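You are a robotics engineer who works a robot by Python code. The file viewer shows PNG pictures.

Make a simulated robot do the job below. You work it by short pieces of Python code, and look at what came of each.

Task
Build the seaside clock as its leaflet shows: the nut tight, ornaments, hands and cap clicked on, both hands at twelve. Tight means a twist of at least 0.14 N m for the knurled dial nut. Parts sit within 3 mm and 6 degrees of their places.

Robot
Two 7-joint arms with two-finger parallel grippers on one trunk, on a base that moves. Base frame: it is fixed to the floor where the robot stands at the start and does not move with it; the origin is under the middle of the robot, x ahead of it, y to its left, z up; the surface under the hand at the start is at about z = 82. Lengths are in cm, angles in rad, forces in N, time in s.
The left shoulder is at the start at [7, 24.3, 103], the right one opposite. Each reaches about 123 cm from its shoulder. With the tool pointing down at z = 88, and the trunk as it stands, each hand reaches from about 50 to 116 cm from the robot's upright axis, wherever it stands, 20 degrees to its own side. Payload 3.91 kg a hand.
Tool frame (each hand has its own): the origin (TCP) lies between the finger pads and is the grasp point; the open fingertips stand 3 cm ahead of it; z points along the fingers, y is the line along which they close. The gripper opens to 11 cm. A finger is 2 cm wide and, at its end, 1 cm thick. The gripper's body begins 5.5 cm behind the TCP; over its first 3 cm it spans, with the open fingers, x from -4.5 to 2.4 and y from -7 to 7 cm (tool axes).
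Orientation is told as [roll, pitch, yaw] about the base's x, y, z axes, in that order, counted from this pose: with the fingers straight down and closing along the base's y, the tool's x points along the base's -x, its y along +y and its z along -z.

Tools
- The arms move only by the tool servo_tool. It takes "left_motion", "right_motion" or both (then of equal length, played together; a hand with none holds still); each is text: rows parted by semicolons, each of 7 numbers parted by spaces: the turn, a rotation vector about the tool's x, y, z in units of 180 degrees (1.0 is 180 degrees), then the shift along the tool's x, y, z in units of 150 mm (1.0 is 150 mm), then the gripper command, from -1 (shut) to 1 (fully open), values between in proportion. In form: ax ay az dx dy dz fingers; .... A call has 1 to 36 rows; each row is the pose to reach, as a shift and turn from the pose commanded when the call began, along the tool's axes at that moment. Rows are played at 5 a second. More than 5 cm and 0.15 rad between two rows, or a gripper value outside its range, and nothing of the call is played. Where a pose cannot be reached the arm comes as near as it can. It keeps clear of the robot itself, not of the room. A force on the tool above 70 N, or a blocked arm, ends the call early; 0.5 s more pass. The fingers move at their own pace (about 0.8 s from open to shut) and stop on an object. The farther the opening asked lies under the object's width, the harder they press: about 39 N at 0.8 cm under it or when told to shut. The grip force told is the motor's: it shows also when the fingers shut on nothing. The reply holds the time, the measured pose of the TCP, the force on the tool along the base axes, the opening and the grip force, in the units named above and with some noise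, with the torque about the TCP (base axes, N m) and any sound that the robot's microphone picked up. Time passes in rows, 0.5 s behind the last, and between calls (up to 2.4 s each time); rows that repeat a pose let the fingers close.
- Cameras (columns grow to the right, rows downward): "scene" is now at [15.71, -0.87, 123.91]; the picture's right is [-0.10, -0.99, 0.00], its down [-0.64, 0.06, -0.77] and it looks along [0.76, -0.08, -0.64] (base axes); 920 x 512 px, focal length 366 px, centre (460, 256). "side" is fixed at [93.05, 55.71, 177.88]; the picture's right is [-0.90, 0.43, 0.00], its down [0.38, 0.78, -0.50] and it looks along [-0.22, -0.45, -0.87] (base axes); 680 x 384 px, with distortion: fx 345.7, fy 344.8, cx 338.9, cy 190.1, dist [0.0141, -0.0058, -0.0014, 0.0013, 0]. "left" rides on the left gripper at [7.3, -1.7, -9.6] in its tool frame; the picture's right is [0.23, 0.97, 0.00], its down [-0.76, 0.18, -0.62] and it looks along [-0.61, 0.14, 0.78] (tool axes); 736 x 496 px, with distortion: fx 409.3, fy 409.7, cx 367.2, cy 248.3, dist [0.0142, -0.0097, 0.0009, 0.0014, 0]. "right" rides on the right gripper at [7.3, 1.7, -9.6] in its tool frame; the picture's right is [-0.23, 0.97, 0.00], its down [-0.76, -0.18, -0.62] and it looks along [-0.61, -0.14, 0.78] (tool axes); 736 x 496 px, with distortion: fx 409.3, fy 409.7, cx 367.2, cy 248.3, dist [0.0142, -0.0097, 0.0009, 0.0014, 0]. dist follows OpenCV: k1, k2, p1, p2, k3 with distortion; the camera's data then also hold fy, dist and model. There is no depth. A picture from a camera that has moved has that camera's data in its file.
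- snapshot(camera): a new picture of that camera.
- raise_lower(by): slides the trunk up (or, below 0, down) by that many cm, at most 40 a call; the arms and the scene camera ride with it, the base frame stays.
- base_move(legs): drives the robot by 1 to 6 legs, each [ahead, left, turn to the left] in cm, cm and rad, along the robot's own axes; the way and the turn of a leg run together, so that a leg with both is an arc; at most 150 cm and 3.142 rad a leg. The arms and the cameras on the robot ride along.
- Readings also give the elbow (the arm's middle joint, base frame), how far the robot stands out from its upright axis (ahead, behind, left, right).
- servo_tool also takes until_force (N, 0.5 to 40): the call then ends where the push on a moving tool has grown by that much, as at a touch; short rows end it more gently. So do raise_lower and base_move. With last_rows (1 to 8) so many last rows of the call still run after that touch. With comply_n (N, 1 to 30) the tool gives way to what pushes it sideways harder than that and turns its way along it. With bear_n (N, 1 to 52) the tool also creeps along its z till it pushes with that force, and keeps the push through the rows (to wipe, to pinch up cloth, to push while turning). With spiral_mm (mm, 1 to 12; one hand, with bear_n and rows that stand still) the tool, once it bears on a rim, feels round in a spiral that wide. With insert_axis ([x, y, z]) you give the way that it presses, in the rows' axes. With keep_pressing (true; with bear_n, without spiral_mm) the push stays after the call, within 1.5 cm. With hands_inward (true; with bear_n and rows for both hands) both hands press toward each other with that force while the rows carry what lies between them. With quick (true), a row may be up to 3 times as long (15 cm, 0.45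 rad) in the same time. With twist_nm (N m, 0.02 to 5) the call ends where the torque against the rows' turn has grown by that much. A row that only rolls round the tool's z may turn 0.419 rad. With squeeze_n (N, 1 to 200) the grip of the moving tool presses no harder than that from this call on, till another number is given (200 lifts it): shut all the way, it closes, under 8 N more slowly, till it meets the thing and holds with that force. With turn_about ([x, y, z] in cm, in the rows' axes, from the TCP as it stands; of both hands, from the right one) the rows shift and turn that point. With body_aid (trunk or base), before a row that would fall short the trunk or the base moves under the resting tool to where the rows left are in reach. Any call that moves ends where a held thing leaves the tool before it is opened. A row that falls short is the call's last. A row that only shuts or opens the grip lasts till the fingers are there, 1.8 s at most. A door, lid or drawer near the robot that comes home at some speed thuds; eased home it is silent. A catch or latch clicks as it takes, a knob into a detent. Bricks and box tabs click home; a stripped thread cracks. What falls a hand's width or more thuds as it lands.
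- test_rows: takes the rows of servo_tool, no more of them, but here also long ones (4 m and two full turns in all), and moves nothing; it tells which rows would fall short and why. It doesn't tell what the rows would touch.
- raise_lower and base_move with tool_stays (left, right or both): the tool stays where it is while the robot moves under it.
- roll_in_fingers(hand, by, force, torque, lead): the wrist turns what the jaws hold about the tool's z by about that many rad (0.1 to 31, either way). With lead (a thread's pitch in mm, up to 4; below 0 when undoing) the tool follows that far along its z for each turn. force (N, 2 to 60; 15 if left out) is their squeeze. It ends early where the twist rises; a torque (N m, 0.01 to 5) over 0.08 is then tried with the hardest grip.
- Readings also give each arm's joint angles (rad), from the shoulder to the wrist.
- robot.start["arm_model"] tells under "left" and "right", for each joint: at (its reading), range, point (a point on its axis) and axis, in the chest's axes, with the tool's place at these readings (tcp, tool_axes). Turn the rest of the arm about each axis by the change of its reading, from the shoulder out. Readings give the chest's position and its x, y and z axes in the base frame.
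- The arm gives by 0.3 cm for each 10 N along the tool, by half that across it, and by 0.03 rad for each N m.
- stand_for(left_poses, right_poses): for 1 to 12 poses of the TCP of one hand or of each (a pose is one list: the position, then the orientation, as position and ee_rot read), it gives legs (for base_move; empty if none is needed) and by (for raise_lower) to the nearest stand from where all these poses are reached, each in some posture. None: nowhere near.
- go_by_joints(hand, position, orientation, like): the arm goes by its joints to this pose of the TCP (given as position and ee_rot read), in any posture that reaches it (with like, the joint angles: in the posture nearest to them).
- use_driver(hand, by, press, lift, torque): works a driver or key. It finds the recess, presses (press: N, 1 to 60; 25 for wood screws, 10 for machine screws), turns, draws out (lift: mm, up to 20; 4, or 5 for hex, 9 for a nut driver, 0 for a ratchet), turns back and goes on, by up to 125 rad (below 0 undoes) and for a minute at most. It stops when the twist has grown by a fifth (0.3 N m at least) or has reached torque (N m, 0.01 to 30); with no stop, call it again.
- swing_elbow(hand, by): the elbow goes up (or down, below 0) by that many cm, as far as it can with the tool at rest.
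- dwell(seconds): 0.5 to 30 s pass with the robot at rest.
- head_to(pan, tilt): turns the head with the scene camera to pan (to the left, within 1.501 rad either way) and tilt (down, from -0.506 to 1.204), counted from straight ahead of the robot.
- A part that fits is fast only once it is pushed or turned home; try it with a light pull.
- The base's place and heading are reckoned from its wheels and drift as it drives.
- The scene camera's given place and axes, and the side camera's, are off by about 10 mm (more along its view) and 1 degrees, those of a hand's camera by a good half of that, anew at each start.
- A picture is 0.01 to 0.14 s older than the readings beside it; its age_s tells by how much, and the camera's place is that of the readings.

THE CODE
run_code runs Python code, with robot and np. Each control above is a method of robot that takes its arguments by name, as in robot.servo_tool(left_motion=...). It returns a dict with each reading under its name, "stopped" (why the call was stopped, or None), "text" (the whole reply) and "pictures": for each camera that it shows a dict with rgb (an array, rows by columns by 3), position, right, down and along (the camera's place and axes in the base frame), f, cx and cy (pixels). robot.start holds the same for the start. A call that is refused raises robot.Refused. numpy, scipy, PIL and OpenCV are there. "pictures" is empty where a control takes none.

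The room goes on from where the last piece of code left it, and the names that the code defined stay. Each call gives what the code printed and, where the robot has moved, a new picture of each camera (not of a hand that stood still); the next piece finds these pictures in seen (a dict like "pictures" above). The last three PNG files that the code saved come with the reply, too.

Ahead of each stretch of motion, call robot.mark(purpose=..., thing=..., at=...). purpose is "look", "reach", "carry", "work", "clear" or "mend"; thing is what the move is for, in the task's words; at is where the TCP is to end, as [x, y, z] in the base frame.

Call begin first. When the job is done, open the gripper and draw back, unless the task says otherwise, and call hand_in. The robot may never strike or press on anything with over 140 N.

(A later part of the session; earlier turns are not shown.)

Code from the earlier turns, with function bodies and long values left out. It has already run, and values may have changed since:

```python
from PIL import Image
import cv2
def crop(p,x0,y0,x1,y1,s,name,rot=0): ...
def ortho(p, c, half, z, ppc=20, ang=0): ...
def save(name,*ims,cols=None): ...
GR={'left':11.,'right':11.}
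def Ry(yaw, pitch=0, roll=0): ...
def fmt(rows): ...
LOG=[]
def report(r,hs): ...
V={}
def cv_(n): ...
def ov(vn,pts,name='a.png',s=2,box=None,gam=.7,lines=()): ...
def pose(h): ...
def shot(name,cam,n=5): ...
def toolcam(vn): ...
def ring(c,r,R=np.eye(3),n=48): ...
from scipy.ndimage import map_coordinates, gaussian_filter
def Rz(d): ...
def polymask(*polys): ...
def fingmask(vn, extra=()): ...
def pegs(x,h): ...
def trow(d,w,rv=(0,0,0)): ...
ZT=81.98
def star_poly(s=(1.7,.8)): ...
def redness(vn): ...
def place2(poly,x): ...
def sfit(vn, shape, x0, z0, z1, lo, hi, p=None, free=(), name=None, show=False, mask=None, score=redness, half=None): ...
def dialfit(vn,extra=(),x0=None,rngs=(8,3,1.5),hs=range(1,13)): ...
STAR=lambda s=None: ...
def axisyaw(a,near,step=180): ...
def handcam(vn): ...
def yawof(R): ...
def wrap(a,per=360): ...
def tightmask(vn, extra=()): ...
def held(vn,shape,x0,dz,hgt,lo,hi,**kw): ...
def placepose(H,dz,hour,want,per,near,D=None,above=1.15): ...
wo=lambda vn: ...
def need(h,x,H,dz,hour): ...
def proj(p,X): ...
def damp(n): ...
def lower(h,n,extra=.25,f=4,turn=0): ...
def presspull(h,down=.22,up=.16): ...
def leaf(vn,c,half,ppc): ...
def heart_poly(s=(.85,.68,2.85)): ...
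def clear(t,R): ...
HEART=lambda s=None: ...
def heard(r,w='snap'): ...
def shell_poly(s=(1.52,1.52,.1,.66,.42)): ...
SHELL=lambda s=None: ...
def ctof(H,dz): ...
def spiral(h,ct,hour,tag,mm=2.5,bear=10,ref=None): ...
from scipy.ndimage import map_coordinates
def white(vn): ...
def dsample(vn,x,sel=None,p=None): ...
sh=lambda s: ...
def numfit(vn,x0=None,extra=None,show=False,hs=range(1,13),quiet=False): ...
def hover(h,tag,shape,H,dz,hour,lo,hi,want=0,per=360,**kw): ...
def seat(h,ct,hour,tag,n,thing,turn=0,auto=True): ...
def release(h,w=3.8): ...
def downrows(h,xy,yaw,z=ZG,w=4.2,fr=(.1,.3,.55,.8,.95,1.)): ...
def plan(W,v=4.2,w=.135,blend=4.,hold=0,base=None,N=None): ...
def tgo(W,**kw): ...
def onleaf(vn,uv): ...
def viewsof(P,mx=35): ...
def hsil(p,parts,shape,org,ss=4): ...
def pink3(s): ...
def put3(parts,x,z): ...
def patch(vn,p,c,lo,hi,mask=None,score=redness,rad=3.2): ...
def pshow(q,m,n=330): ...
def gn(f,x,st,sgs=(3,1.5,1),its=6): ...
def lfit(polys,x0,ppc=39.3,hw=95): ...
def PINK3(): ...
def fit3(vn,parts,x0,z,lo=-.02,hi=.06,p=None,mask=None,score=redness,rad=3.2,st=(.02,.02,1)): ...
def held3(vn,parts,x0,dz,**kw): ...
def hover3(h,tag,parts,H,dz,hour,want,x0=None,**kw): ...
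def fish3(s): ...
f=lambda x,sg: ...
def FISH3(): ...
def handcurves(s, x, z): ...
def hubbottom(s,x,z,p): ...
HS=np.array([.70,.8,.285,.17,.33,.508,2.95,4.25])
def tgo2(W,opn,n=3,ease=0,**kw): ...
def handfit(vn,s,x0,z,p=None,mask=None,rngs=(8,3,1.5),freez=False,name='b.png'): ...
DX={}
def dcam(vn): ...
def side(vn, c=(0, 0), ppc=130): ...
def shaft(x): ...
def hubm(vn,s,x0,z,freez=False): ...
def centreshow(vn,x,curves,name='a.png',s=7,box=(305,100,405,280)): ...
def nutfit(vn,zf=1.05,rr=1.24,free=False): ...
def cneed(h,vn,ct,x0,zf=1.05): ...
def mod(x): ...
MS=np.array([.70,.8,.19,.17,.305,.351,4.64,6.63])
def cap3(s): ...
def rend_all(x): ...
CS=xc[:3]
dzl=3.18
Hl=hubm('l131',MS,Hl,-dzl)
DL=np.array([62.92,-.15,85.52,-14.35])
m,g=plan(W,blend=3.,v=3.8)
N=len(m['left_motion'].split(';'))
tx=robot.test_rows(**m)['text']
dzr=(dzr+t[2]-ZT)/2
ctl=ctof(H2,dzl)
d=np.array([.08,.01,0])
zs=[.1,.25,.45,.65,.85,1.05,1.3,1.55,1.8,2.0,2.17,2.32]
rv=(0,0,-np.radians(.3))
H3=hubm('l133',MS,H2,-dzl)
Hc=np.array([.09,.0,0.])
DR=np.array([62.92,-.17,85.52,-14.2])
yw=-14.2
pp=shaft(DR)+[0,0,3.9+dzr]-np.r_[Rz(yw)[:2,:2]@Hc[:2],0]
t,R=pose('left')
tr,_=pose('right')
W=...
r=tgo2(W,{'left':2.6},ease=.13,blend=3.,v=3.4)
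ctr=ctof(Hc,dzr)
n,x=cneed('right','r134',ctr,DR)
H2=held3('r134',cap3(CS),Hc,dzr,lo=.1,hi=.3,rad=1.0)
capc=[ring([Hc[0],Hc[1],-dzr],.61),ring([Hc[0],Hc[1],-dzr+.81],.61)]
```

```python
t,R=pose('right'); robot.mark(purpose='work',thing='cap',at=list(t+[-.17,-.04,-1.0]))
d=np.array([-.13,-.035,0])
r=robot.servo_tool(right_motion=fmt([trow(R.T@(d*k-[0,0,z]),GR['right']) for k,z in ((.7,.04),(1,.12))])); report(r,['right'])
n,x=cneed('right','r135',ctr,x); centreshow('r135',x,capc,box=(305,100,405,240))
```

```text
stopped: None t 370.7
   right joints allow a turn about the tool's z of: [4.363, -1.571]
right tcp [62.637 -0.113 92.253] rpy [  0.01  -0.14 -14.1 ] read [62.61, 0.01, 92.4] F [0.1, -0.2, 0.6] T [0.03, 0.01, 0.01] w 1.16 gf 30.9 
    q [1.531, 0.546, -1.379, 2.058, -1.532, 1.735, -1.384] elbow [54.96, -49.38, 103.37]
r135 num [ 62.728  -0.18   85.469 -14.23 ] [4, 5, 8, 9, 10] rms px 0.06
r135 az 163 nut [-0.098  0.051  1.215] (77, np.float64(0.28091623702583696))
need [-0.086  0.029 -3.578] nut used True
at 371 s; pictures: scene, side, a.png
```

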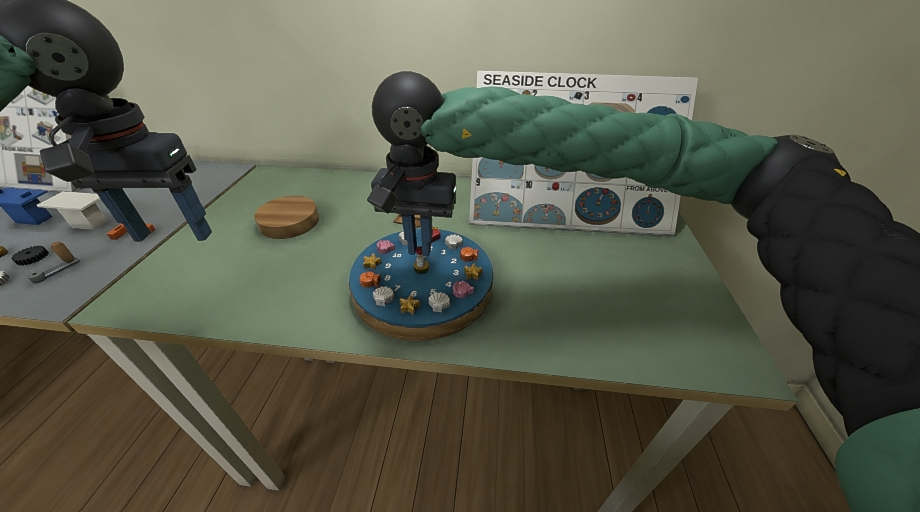

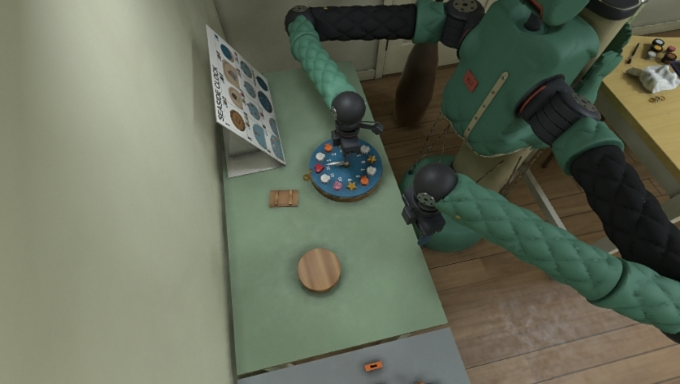

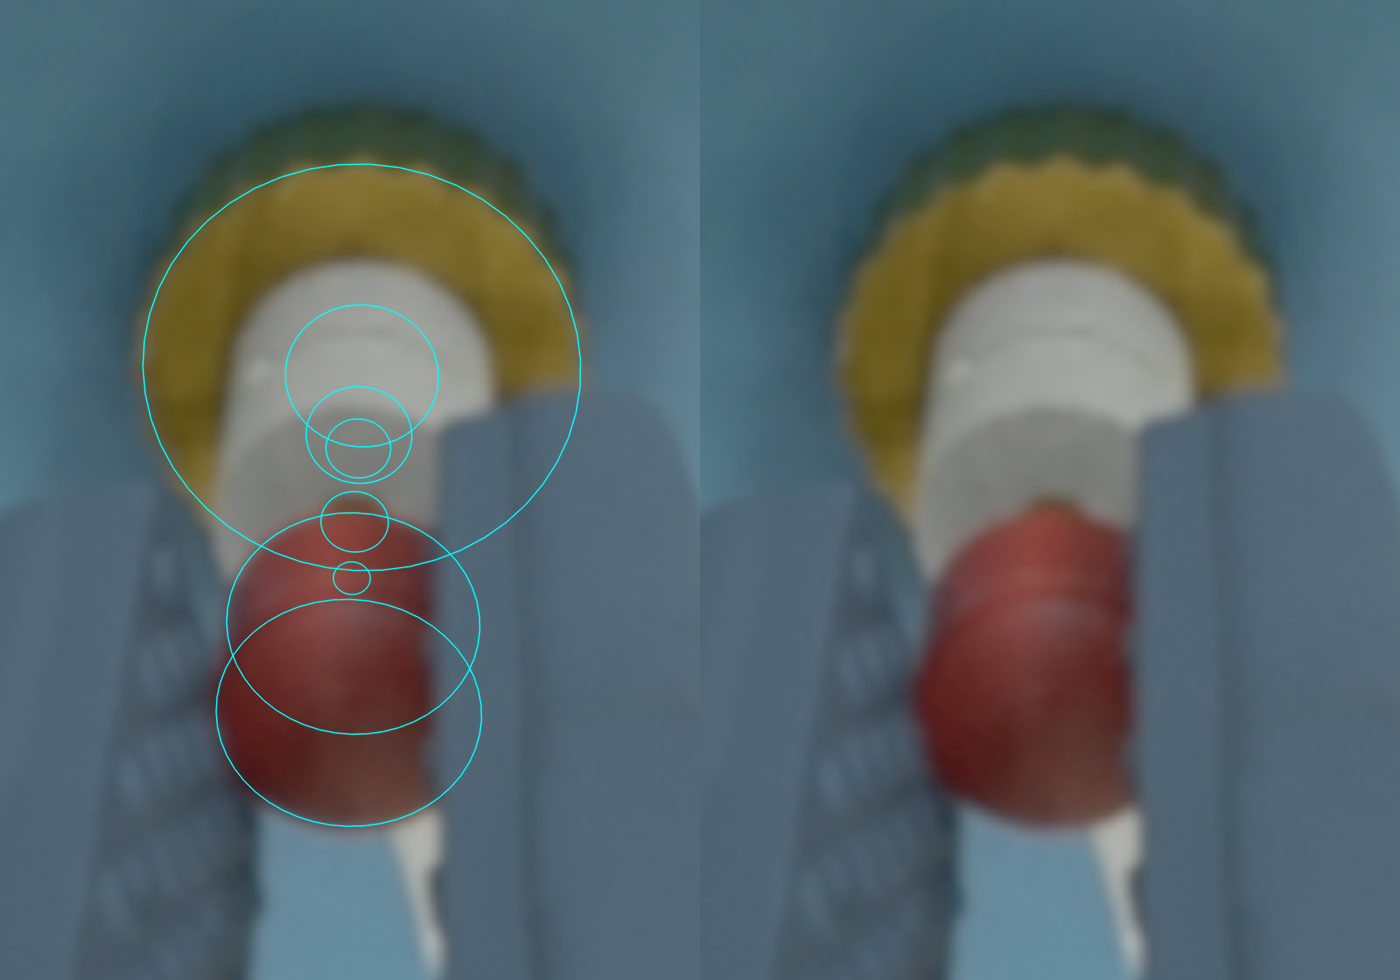

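```python
t,R=pose('right'); d=np.array([-.065,.01,0]); zs=[.04,.14,.28,.42,.58,.75,.92,1.08,1.22,1.33]
r=robot.servo_tool(right_motion=fmt([trow(R.T@(d-[0,0,z]),GR['right']) for z in zs]),until_force=7); report(r,['right'])
n,x=cneed('right','r136',ctr,x); centreshow('r136',x,capc,box=(305,110,405,250))
```

```text
stopped: stopped in row 10 (right hand): the force on the tool changed by as much as was asked; the commanded pose now lies on the row's line, as far along as the tool got t 373.2
   right joints allow a turn about the tool's z of: [4.363, -1.571] | heard: snap | stopped in row 10 (right hand): the force on the tool changed by as much as was asked; the commanded pose now lies on the row's line, as far along as the tool got
right tcp [62.642 -0.005 91.557] rpy [  0.04  -0.19 -14.14] read [62.69, 0.06, 91.57] F [0.5, -1.7, -1.6] T [-0.03, -0.05, 0.02] w 1.16 gf 31.0 
    q [1.524, 0.546, -1.384, 2.059, -1.543, 1.731, -1.382] elbow [55.46, -49.08, 102.95]
r136 num [ 62.839  -0.096  85.544 -14.285] [4, 5, 8, 9, 10] rms px 0.03
r136 az 164 nut [0.02  0.036 1.31 ] (58, np.float64(0.36146230965638637))
need [ 0.016  0.004 -2.808] nut used False
at 373 s; pictures: scene, right, side, a.png
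```

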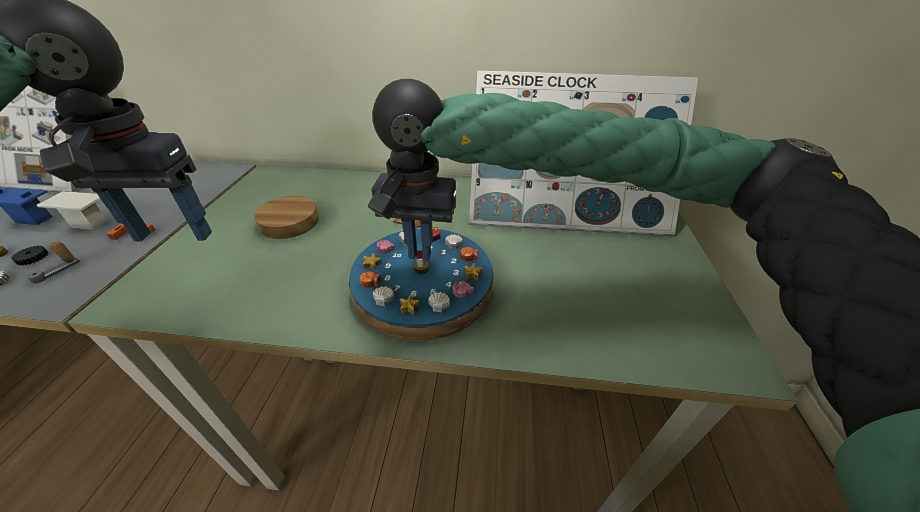

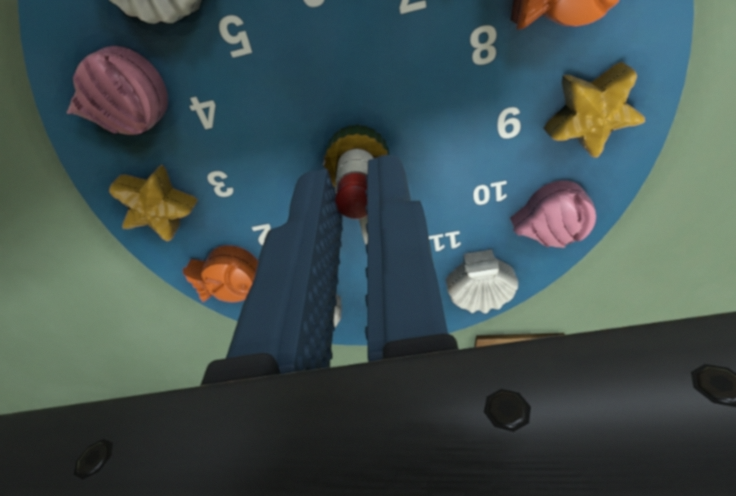

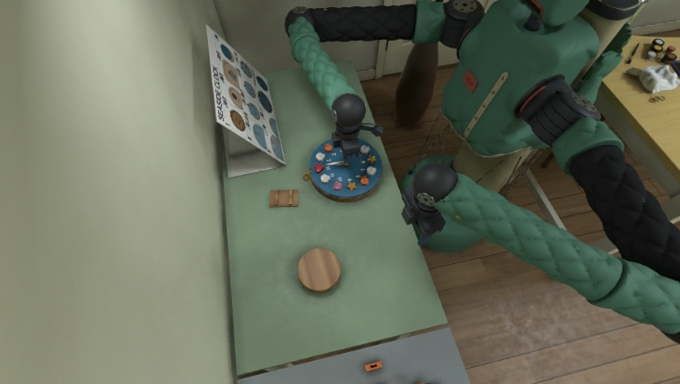

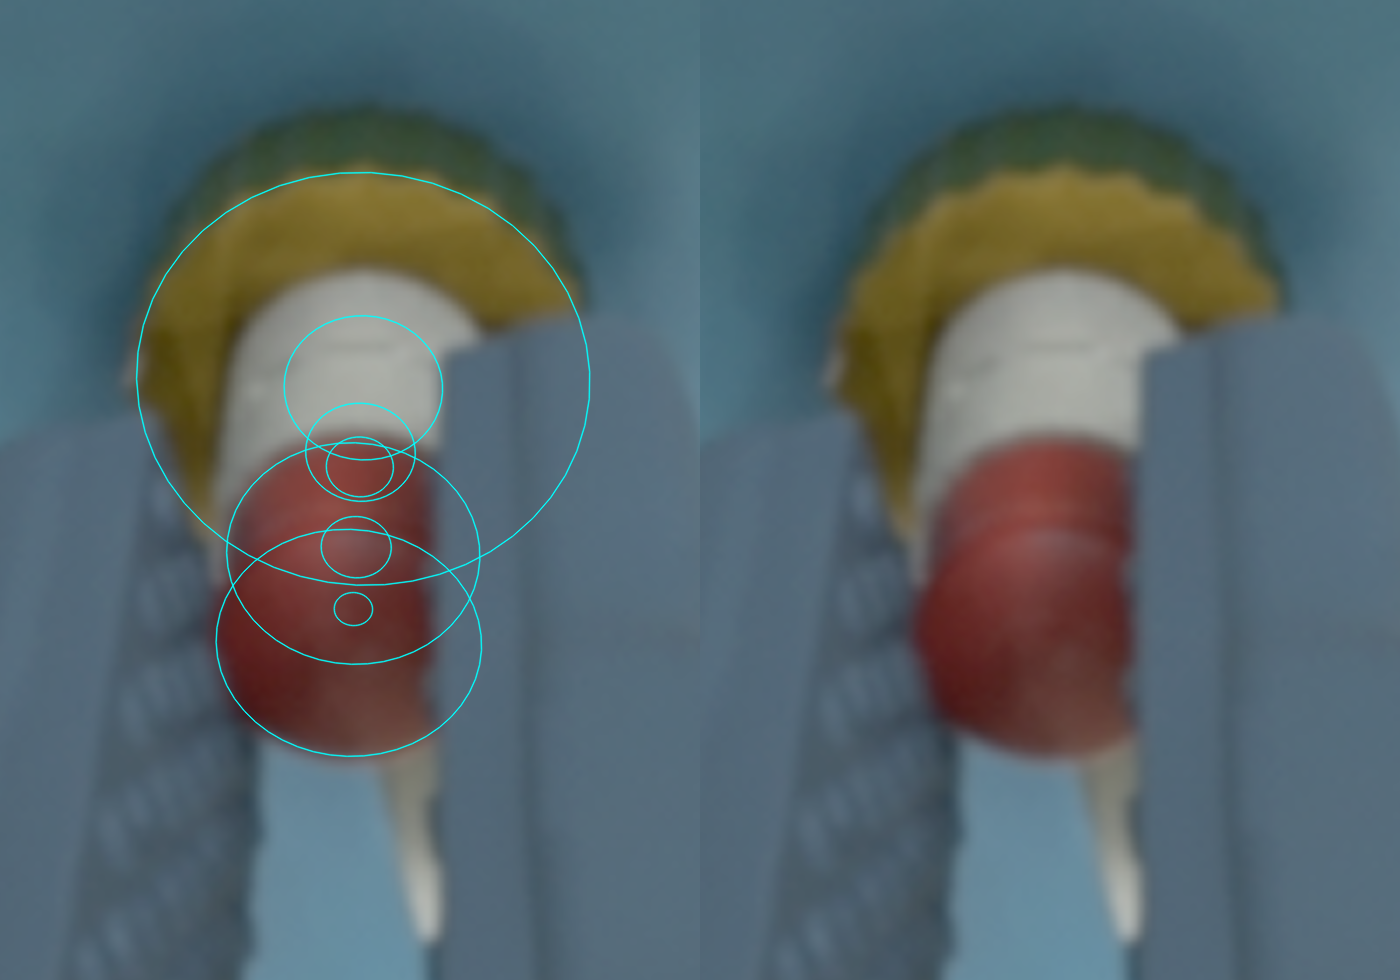

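```python
print(LOG[-1]['text'][-400:])
V['tmp']=dict(V['r136']); V['tmp']['w']=11.; tc=toolcam('tmp'); mk=fingmask('tmp'); P_=np.vstack([ring([62.85,-.13,86.3],rr) for rr in (10.3,8.6,7,3)])
res_=[]
for X in (48,51,54,57):
  for Y in (-20,-16,-12,-8):
    for Z in (104,108,112):
      for yw in (-14,0,15,30):
        R=Ry(yw); uv=proj(tc,(P_-[X,Y,Z])@R); ok=mk(uv)&(uv[:,0]>3)&(uv[:,0]<733)&(uv[:,1]>3)&(uv[:,1]<490); res_.append((round(ok.mean(),3),X,Y,Z,yw))
res_.sort(reverse=True); print(res_[:25]); del V['tmp']
```

```text
obot x, y, heading: [-0.11, 0.12, -0.001]
stands out: [67.4, 27.0, 81.1, 57.2]
chest position: [0.87, 0.32, 104.49]
chest axes: [[1.0, 0.0, -0.0088], [0.0, 1.0, -0.0022], [0.0088, 0.0022, 1.0]]
head pan, tilt: [-0.101, 0.691]
heard: snap
stopped in row 10 (right hand): the force on the tool changed by as much as was asked; the commanded pose now lies on the row's line, as far along as the tool got
[(np.float64(1.0), 51, -8, 112, 30), (np.float64(1.0), 48, -8, 112, 30), (np.float64(1.0), 48, -8, 108, 30), (np.float64(0.985), 51, -8, 108, 30), (np.float64(0.985), 48, -12, 112, 30), (np.float64(0.974), 54, -8, 112, 30), (np.float64(0.974), 51, -8, 104, 30), (np.float64(0.969), 48, -12, 108, 30), (np.float64(0.949), 57, -8, 112, 30), (np.float64(0.944), 54, -8, 108, 30), (np.float64(0.944), 48, -8, 112, 15), (np.float64(0.929), 54, -8, 104, 30), (np.float64(0.929), 51, -12, 112, 30), (np.float64(0.929), 48, -8, 108, 15), (np.float64(0.929), 48, -8, 104, 30), (np.float64(0.923), 51, -8, 112, 15), (np.float64(0.918), 57, -8, 108, 30), (np.float64(0.908), 54, -8, 112, 15), (np.float64(0.908), 51, -12, 108, 30), (np.float64(0.903), 48, -16, 112, 30), (np.float64(0.888), 57, -8, 104, 30), (np.float64(0.883), 57, -12, 112, 30), (np.float64(0.883), 54, -8, 108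, 15), (np.float64(0.883), 51, -8, 108, 15), (np.float64(0.872), 51, -8, 112, 0)]
at 373 s; pictures: none, as the robot has not moved
```

```python
t,R=pose('right'); robot.mark(purpose='clear',thing='cap',at=[51,-11,106])
r=tgo2({'right':[(t+[0,0,4.5],None,3.0),((51,-11,106),Ry(35),11.)]},{'right':2.6},blend=2.5,v=3.5)
shot('r137','right',10); shot('sc137','scene',10)
x=numfit('r137',x0=x,extra=[]); DX['r137']=x
a=ortho(cv_('r137'),x[:2],13,x[2]+.9,ppc=42,ang=np.radians(x[3])); Image.fromarray((255*(a/255.)**.75).astype(np.uint8)).save('a.png')
crop(V['sc137'],335,210,505,350,6,'b.png')
```

```text
13 rows: every row is in reach
stopped: None t 376.5
   right joints allow a turn about the tool's z of: [5.76, -0.873]
right tcp [ 50.926 -10.914 106.212] rpy [-0.1  -0.03 35.  ] read [50.94, -10.83, 106.26] F [-0.2, 0.3, -1.0] T [-0.01, -0.02, 0.01] w 10.98 gf 0.1 
    q [1.763, 0.777, -1.288, 2.3, -1.192, 1.782, -2.169] elbow [47.42, -59.53, 113.95]
r137 num [ 62.829  -0.153  85.547 -14.234] [1, 2, 4, 5, 6, 7, 8, 9, 11] rms px 0.08
at 376 s; pictures: scene, right, side, a.png, b.png
```

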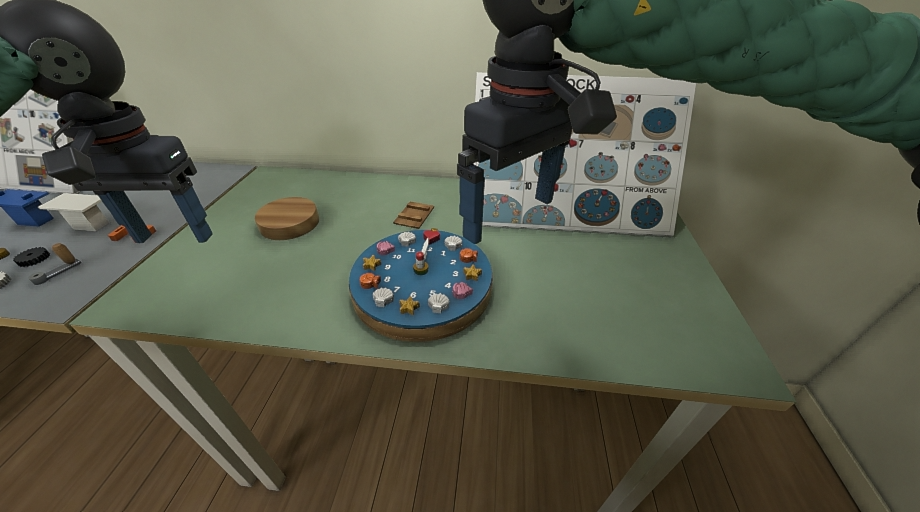

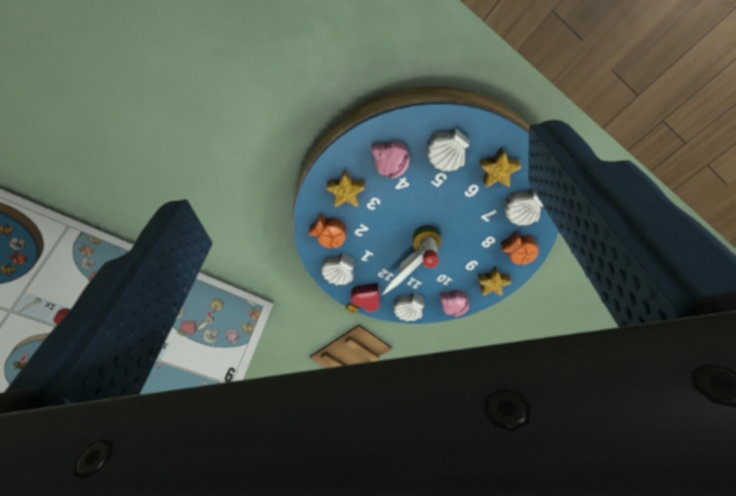

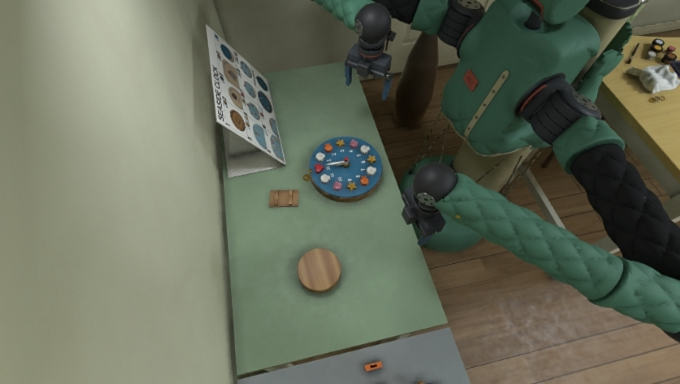

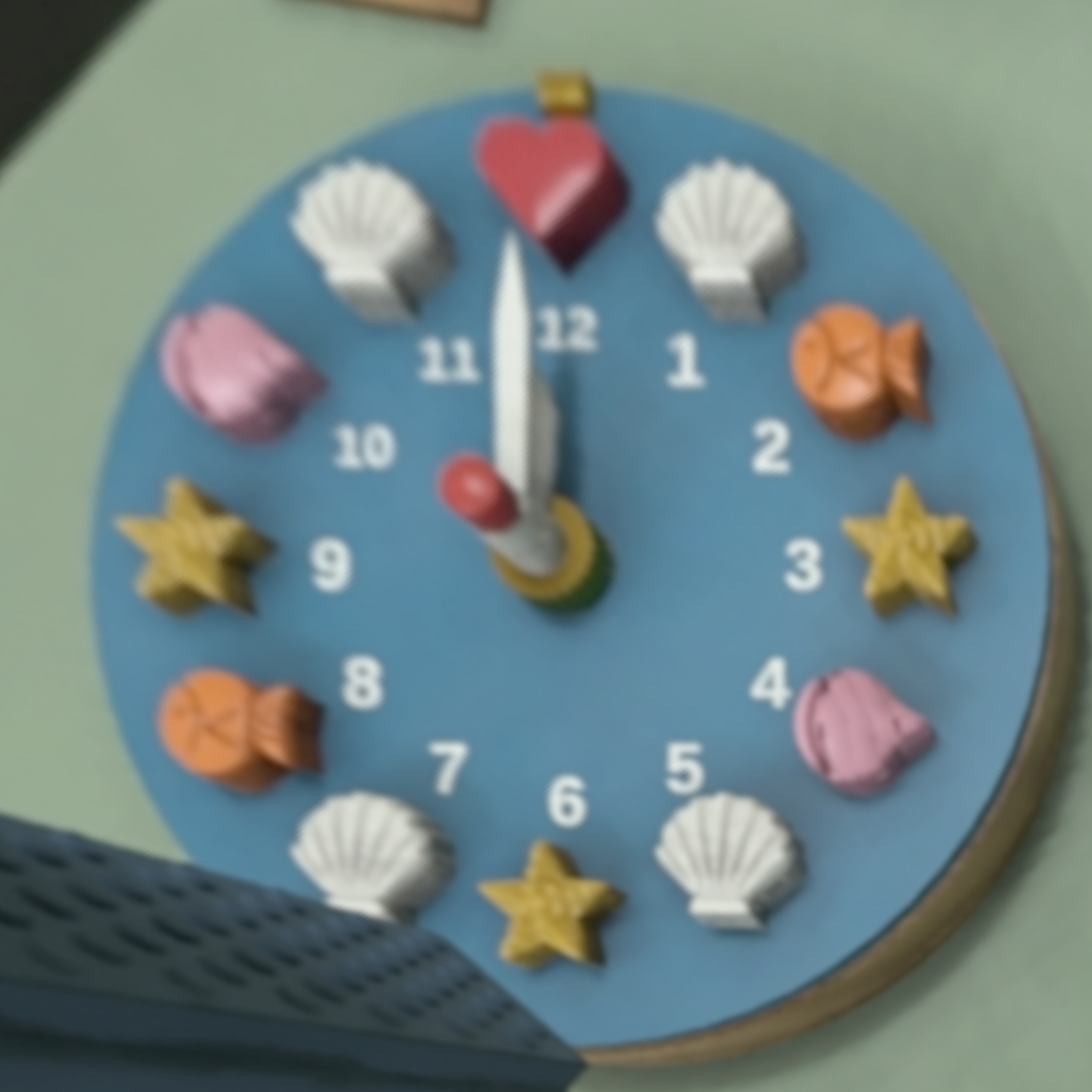

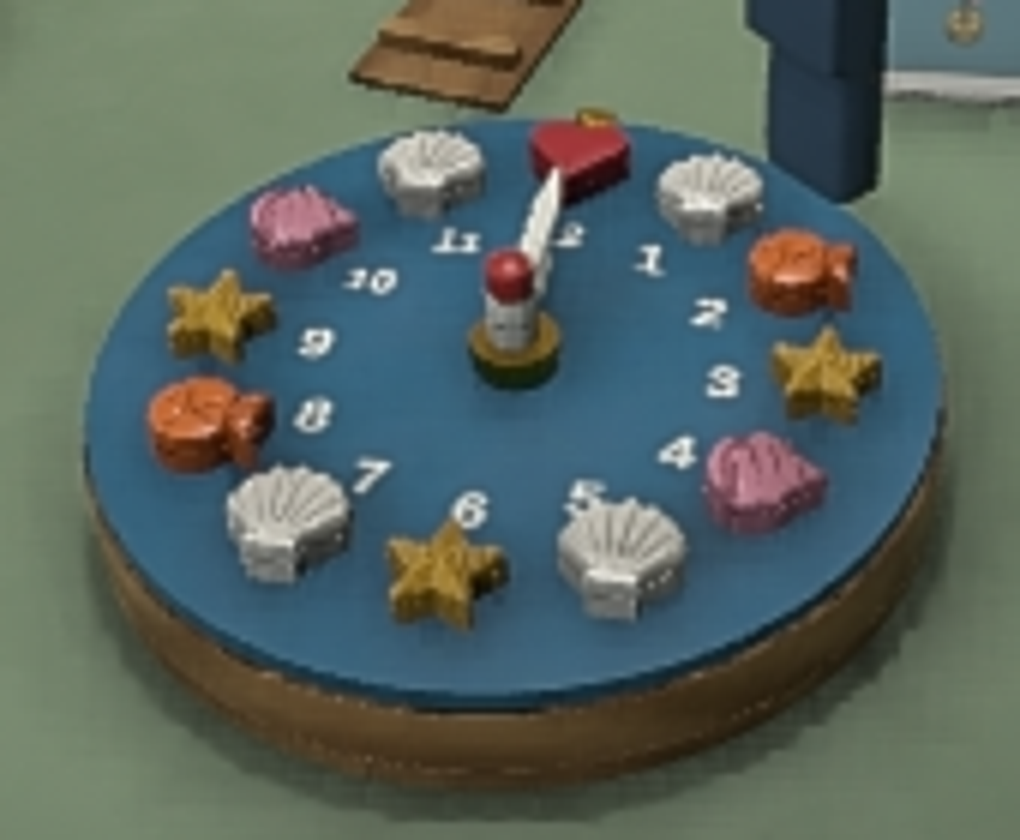

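```python
for i,r in enumerate(LOG):
    hs_=[l for l in r['text'].split('\n') if l.startswith('heard')]
    if hs_: print(i,r.get('time_s'),hs_)
vn='r137'; x=DX[vn]; ims_=[]
def near(c,rad=2.15):
    p=cv_(vn); pts=np.vstack([ring(c,rad),ring(c+[0,0,1.2],rad)]); inside=polymask(cv2.convexHull(proj(p,pts).astype(np.float32))[:,0]); fm=fingmask(vn)
    return lambda uv:(~inside(uv))&fm(uv)
rb=lambda v:(lambda im:(im[...,0]-im[...,2]))(gaussian_filter(V[v]['rgb'].astype(float),(.4,.4,0)))
def prism(poly,h=1.0):
    n=len(poly); return [np.array([[*q,z] for q in (poly[i],poly[(i+1)%n],(0,0)) for z in (0,h)]) for i in range(n)]
for h,parts,want,lo,hi in [(12,prism(HEART()),0,-25,10),(1,prism(SHELL()),0,-45,-15),(2,FISH3(),-90,-25,15),(3,prism(STAR()),0,-25,15),(4,PINK3(),-90,-35,-5),(5,prism(SHELL()),0,-45,-15),(6,prism(STAR()),0,-25,15),(7,prism(SHELL()),0,-45,-15),(8,FISH3(),-90,-25,15),(9,prism(STAR()),0,-25,15),(10,PINK3(),-90,-35,-5),(11,prism(SHELL()),0,-45,-15)]:
    c=pegs(x,h); import io,contextlib
    with contextlib.redirect_stdout(io.StringIO()): q=fit3(vn,parts,[c[0],c[1],x[3]+want],x[2],lo=lo,hi=hi,mask=near(c,1.85),score=rb,rad=2.6)
    print(h,'off mm',np.round(10*(q[:2]-c[:2]),1),'turn',round(wrap(q[2]-x[3]-want),1),'err',round(fit3.err,2)); ims_.append(cv2.resize(fit3.im,(280,280)))
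save('a.png',*ims_,cols=4)
c=shaft(x); m=handfit(vn,MS,[c[0],c[1],x[3]],x[2]+1.88,rngs=(2,1.5),mask=fingmask(vn,[cv2.convexHull(proj(cv_(vn),np.vstack([ring(c+[0,0,z],1.3) for z in (0,3.6)])).astype(np.float32))[:,0]])); print('minute',m[2]-x[3])
ls=[l for l in handcurves(HS,[c[0],c[1],x[3]],x[2]+1.08)[2:]]+[l for l in handcurves(MS,[c[0],c[1],x[3]],x[2]+1.88)[2:]]+[ring(c+[0,0,2.68],.61),ring(c+[0,0,3.49],.61)]
ov(vn,[],'c.png',s=10,box=(372,218,452,305),lines=ls)
```

```text
50 183.4 ['heard: snap']
57 199.3 ['heard: snap']
64 212.3 ['heard: snap']
65 213.6 ['heard: pop']
68 216.8 ['heard: snap']
72 226.7 ['heard: snap']
78 239.3 ['heard: snap']
81 249.6 ['heard: snap']
86 263.4 ['heard: snap']
91 273.7 ['heard: snap']
94 283.2 ['heard: snap']
98 297.8 ['heard: snap']
102 309.2 ['heard: snap']
109 345.5 ['heard: snap']
111 353.4 ['heard: snap']
115 365.4 ['heard: snap']
118 373.2 ['heard: snap']
12 off mm [1.6 0.4] turn 6.4 err 0.11
1 off mm [ 0.9 -0.2] turn -0.4 err 0.05
2 off mm [0.8 0.5] turn 0.4 err 0.05
3 off mm [0.5 0.3] turn 0.7 err 0.06
4 off mm [-0.1 -0.4] turn 4.1 err 0.06
5 off mm [ 0.4 -0.2] turn -4.3 err 0.09
6 off mm [0.2 0.7] turn 0.6 err 0.08
7 off mm [ 0.9 -0.1] turn -5.4 err 0.03
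8 off mm [0.6 1. ] turn 0.4 err 0.05
9 off mm [0.6 0.6] turn 0.5 err 0.1
10 off mm [ 0.5 -0.2] turn 6.2 err 0.05
11 off mm [1.1 0.1] turn -0.7 err 0.06
r137 hand [ 63.214  -0.129 -14.292] (51, np.float64(0.32630449072571316))
minute -0.05785330818941681
at 376 s; pictures: a.png, b.png, c.png
```

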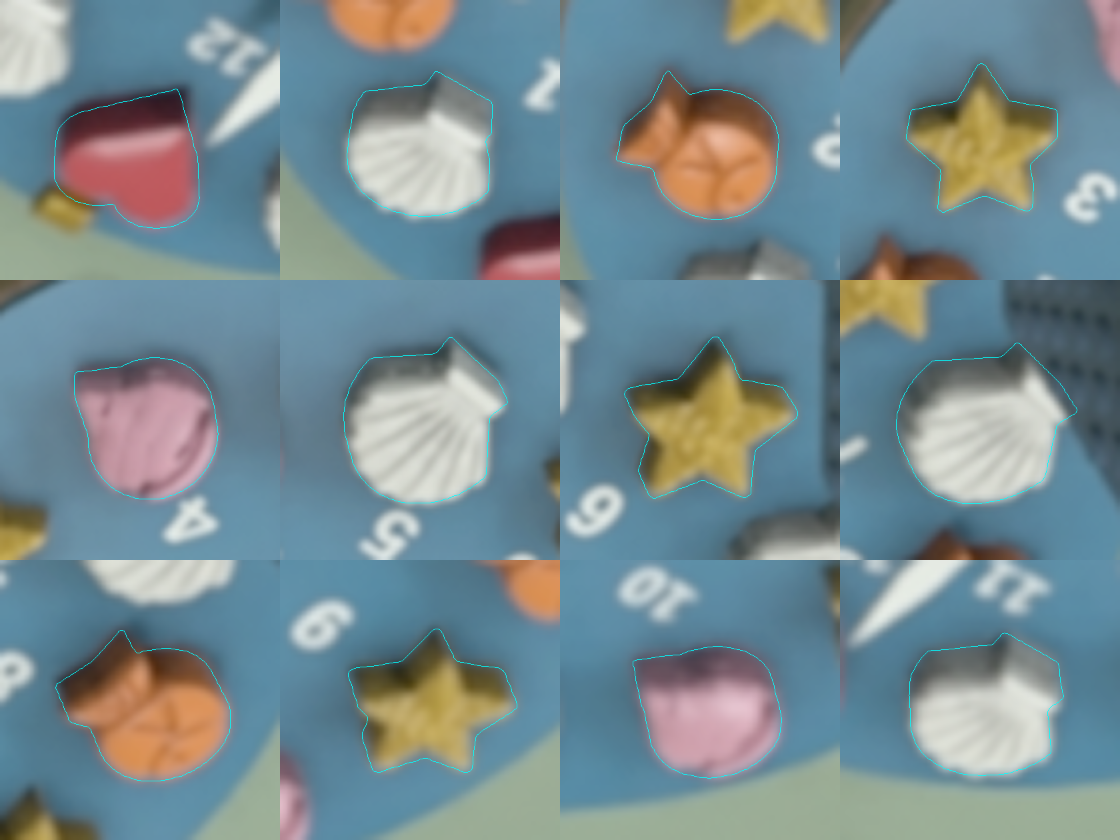

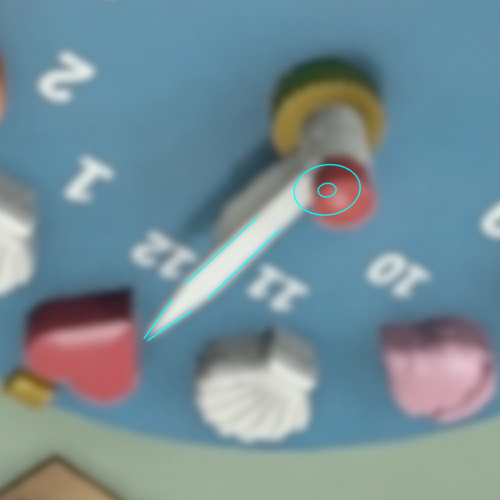

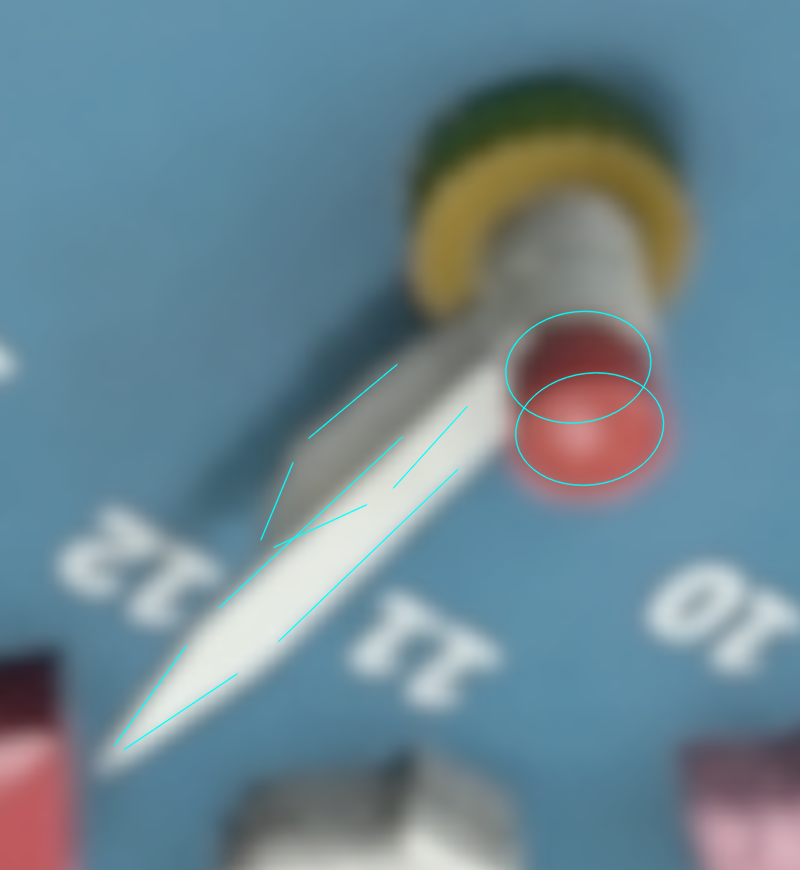

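```python
ims_=[]
chk=[(12,'l106',[62.93,-.12,85.5,-12.56]),(12,'l108',[62.8,-.15,85.5,-12.7]),(12,'l107b',[62.79,-.15,85.5,-12.7]),(5,'r114b',[62.75,-.28,85.56,-12.85]),(5,'r104',[62.8,-.15,85.52,-12.7]),(7,'l126',[62.92,-.19,85.59,-14.36]),(7,'l124',[62.88,-.05,85.52,-12.9]),(7,'l117b',[62.79,-.19,85.5,-12.06]),(10,'l133',[62.97,-.09,85.55,-14.14]),(10,'l132',[62.83,-.19,85.58,-14.25]),(10,'r129',[62.92,-.17,85.47,-14.29]),(10,'r136',[62.84,-.1,85.54,-14.29]),(4,'r129',[62.92,-.17,85.47,-14.29]),(4,'r136',[62.84,-.1,85.54,-14.29]),(8,'l133',[62.97,-.09,85.55,-14.14])]
rbn=lambda v:(lambda im:(im[...,0]-im[...,2])/(im[...,0]+im[...,2]+8))(gaussian_filter(V[v]['rgb'].astype(float),(.4,.4,0)))
for h,vn,x0 in chk:
    x=numfit(vn,x0=x0,quiet=True); c=pegs(x,h)
    parts,want,lo,hi,scf={12:(prism(HEART()),0,.0,.25,redness),5:(prism(SHELL()),0,-.25,-.08,rbn),7:(prism(SHELL()),0,-.25,-.08,rbn),10:(PINK3(),-90,-.15,.1,redness),4:(PINK3(),-90,-.15,.1,redness),8:(FISH3(),-90,-.1,.2,redness)}[h]
    with contextlib.redirect_stdout(io.StringIO()): q=fit3(vn,parts,[c[0],c[1],x[3]+want],x[2],lo=lo,hi=hi,mask=near(c,2.0),score=scf,rad=2.8)
    print(h,vn,'off mm',np.round(10*(q[:2]-c[:2]),1),'turn',round(wrap(q[2]-x[3]-want),1),'err',round(fit3.err,2)); ims_.append(cv2.resize(fit3.im,(280,280)))
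save('a.png',*ims_,cols=5)
```

```text
12 l106 off mm [-0.8  0.3] turn -0.8 err 0.03
12 l108 off mm [-0.8  0.3] turn -0.8 err 0.02
12 l107b off mm [-0.8  0.3] turn -0.8 err 0.03
5 r114b off mm [0.7 0.1] turn 0.6 err 0.04
5 r104 off mm [ 0.7 -0. ] turn 0.2 err 0.04
7 l126 off mm [ 0.4 -0. ] turn -1.9 err 0.06
7 l124 off mm [0.5 0. ] turn -1.9 err 0.08
7 l117b off mm [-0.1  0.2] turn -2.0 err 0.19
10 l133 off mm [-0.1 -0.5] turn 4.6 err 0.04
10 l132 off mm [-0.1 -0.4] turn 4.2 err 0.03
10 r129 off mm [-0.1 -0.5] turn 4.8 err 0.04
10 r136 off mm [-0.  -0.4] turn 4.9 err 0.04
4 r129 off mm [-0.  -0.2] turn 2.7 err 0.04
4 r136 off mm [-0.  -0.2] turn 2.5 err 0.04
8 l133 off mm [-0.   0.1] turn -0.8 err 0.04
at 376 s; pictures: a.png
```

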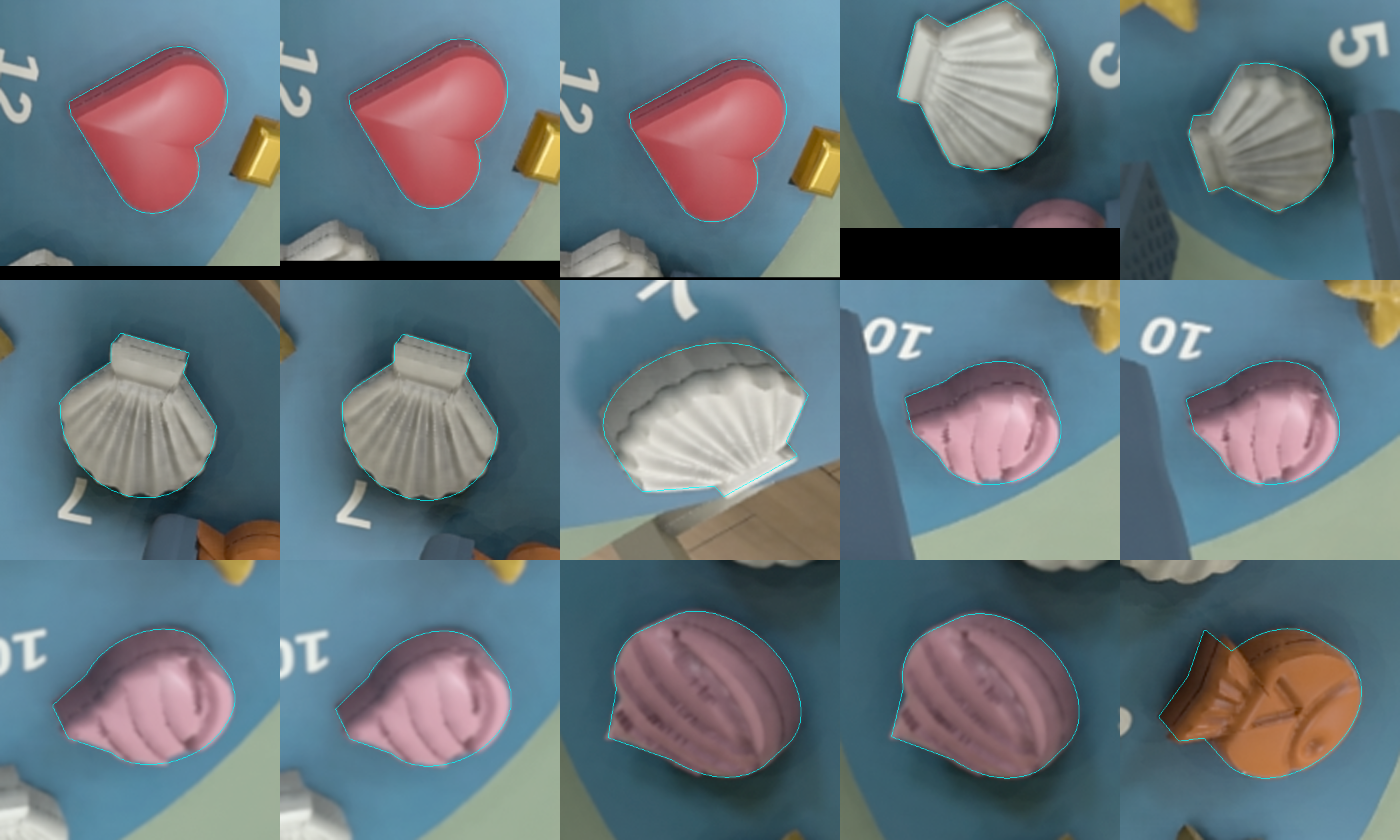

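```python
for vn,x0 in [('r46',[62.53,-.17,85.57,-13.5]),('r50',[62.46,-.09,85.52,-12.85]),('l111',[62.99,-.18,85.54,-12.64]),('l116',[62.89,-.05,85.59,-12.75]),('l120',[62.73,-.17,85.5,-12.06]),('l124',[62.88,-.05,85.52,-12.9]),('l126',[62.92,-.19,85.59,-14.36]),('r128',[62.89,-.245,85.6,-14.33]),('l132',[62.83,-.19,85.58,-14.25]),('r135',[62.73,-.18,85.47,-14.23])]:
    DX[vn]=numfit(vn,x0=x0,quiet=True)
    with contextlib.redirect_stdout(io.StringIO()): q=nutfit(vn)
    a=np.radians(np.arange(0,360,1.)); uv=proj(dcam(vn),np.c_[q[0]+1.22*np.cos(a),q[1]+1.22*np.sin(a),0*a+1.05]); ok=fingmask(vn,[proj(toolcam(vn),ring([0,0,2.8],.85))])(uv)&(uv[:,1]>1)
    s=map_coordinates(V[vn]['rgb'][...,0].astype(float),uv[:,::-1].T,order=1); s=(s-gaussian_filter(s,8,mode='wrap'))*ok
    Fk=np.array([np.sum(s*np.exp(1j*k*a)) for k in range(16,40)]); k=16+np.abs(Fk).argmax(); ph=np.degrees(np.angle(Fk[k-16]))/k
    print(vn,'knurls',k,'phase on dial',round(ph,1),'in room',round(wrap(ph+DX[vn][3],360/k),1))
print(LOG[-1]['left_grip_width'],LOG[-1]['right_grip_width'],LOG[-1]['left_position'],LOG[-1]['right_position'])
```

```text
r46 knurls 24 phase on dial 0.6 in room 2.1
r50 knurls 24 phase on dial 0.6 in room 2.8
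l111 knurls 23 phase on dial -2.0 in room 1.0
l116 knurls 24 phase on dial 0.6 in room 2.9
l120 knurls 24 phase on dial -0.1 in room 2.8
l124 knurls 24 phase on dial 0.9 in room 3.0
l126 knurls 24 phase on dial 1.4 in room 2.0
r128 knurls 24 phase on dial 1.1 in room 1.8
l132 knurls 24 phase on dial 1.2 in room 2.0
r135 knurls 24 phase on dial 1.2 in room 2.0
6.99 10.98 [59.82, 32.05, 99.98] [50.94, -10.83, 106.26]
at 376 s; pictures: none, as the robot has not moved
```

Request:
hand_in()

```text
Handed in.
```

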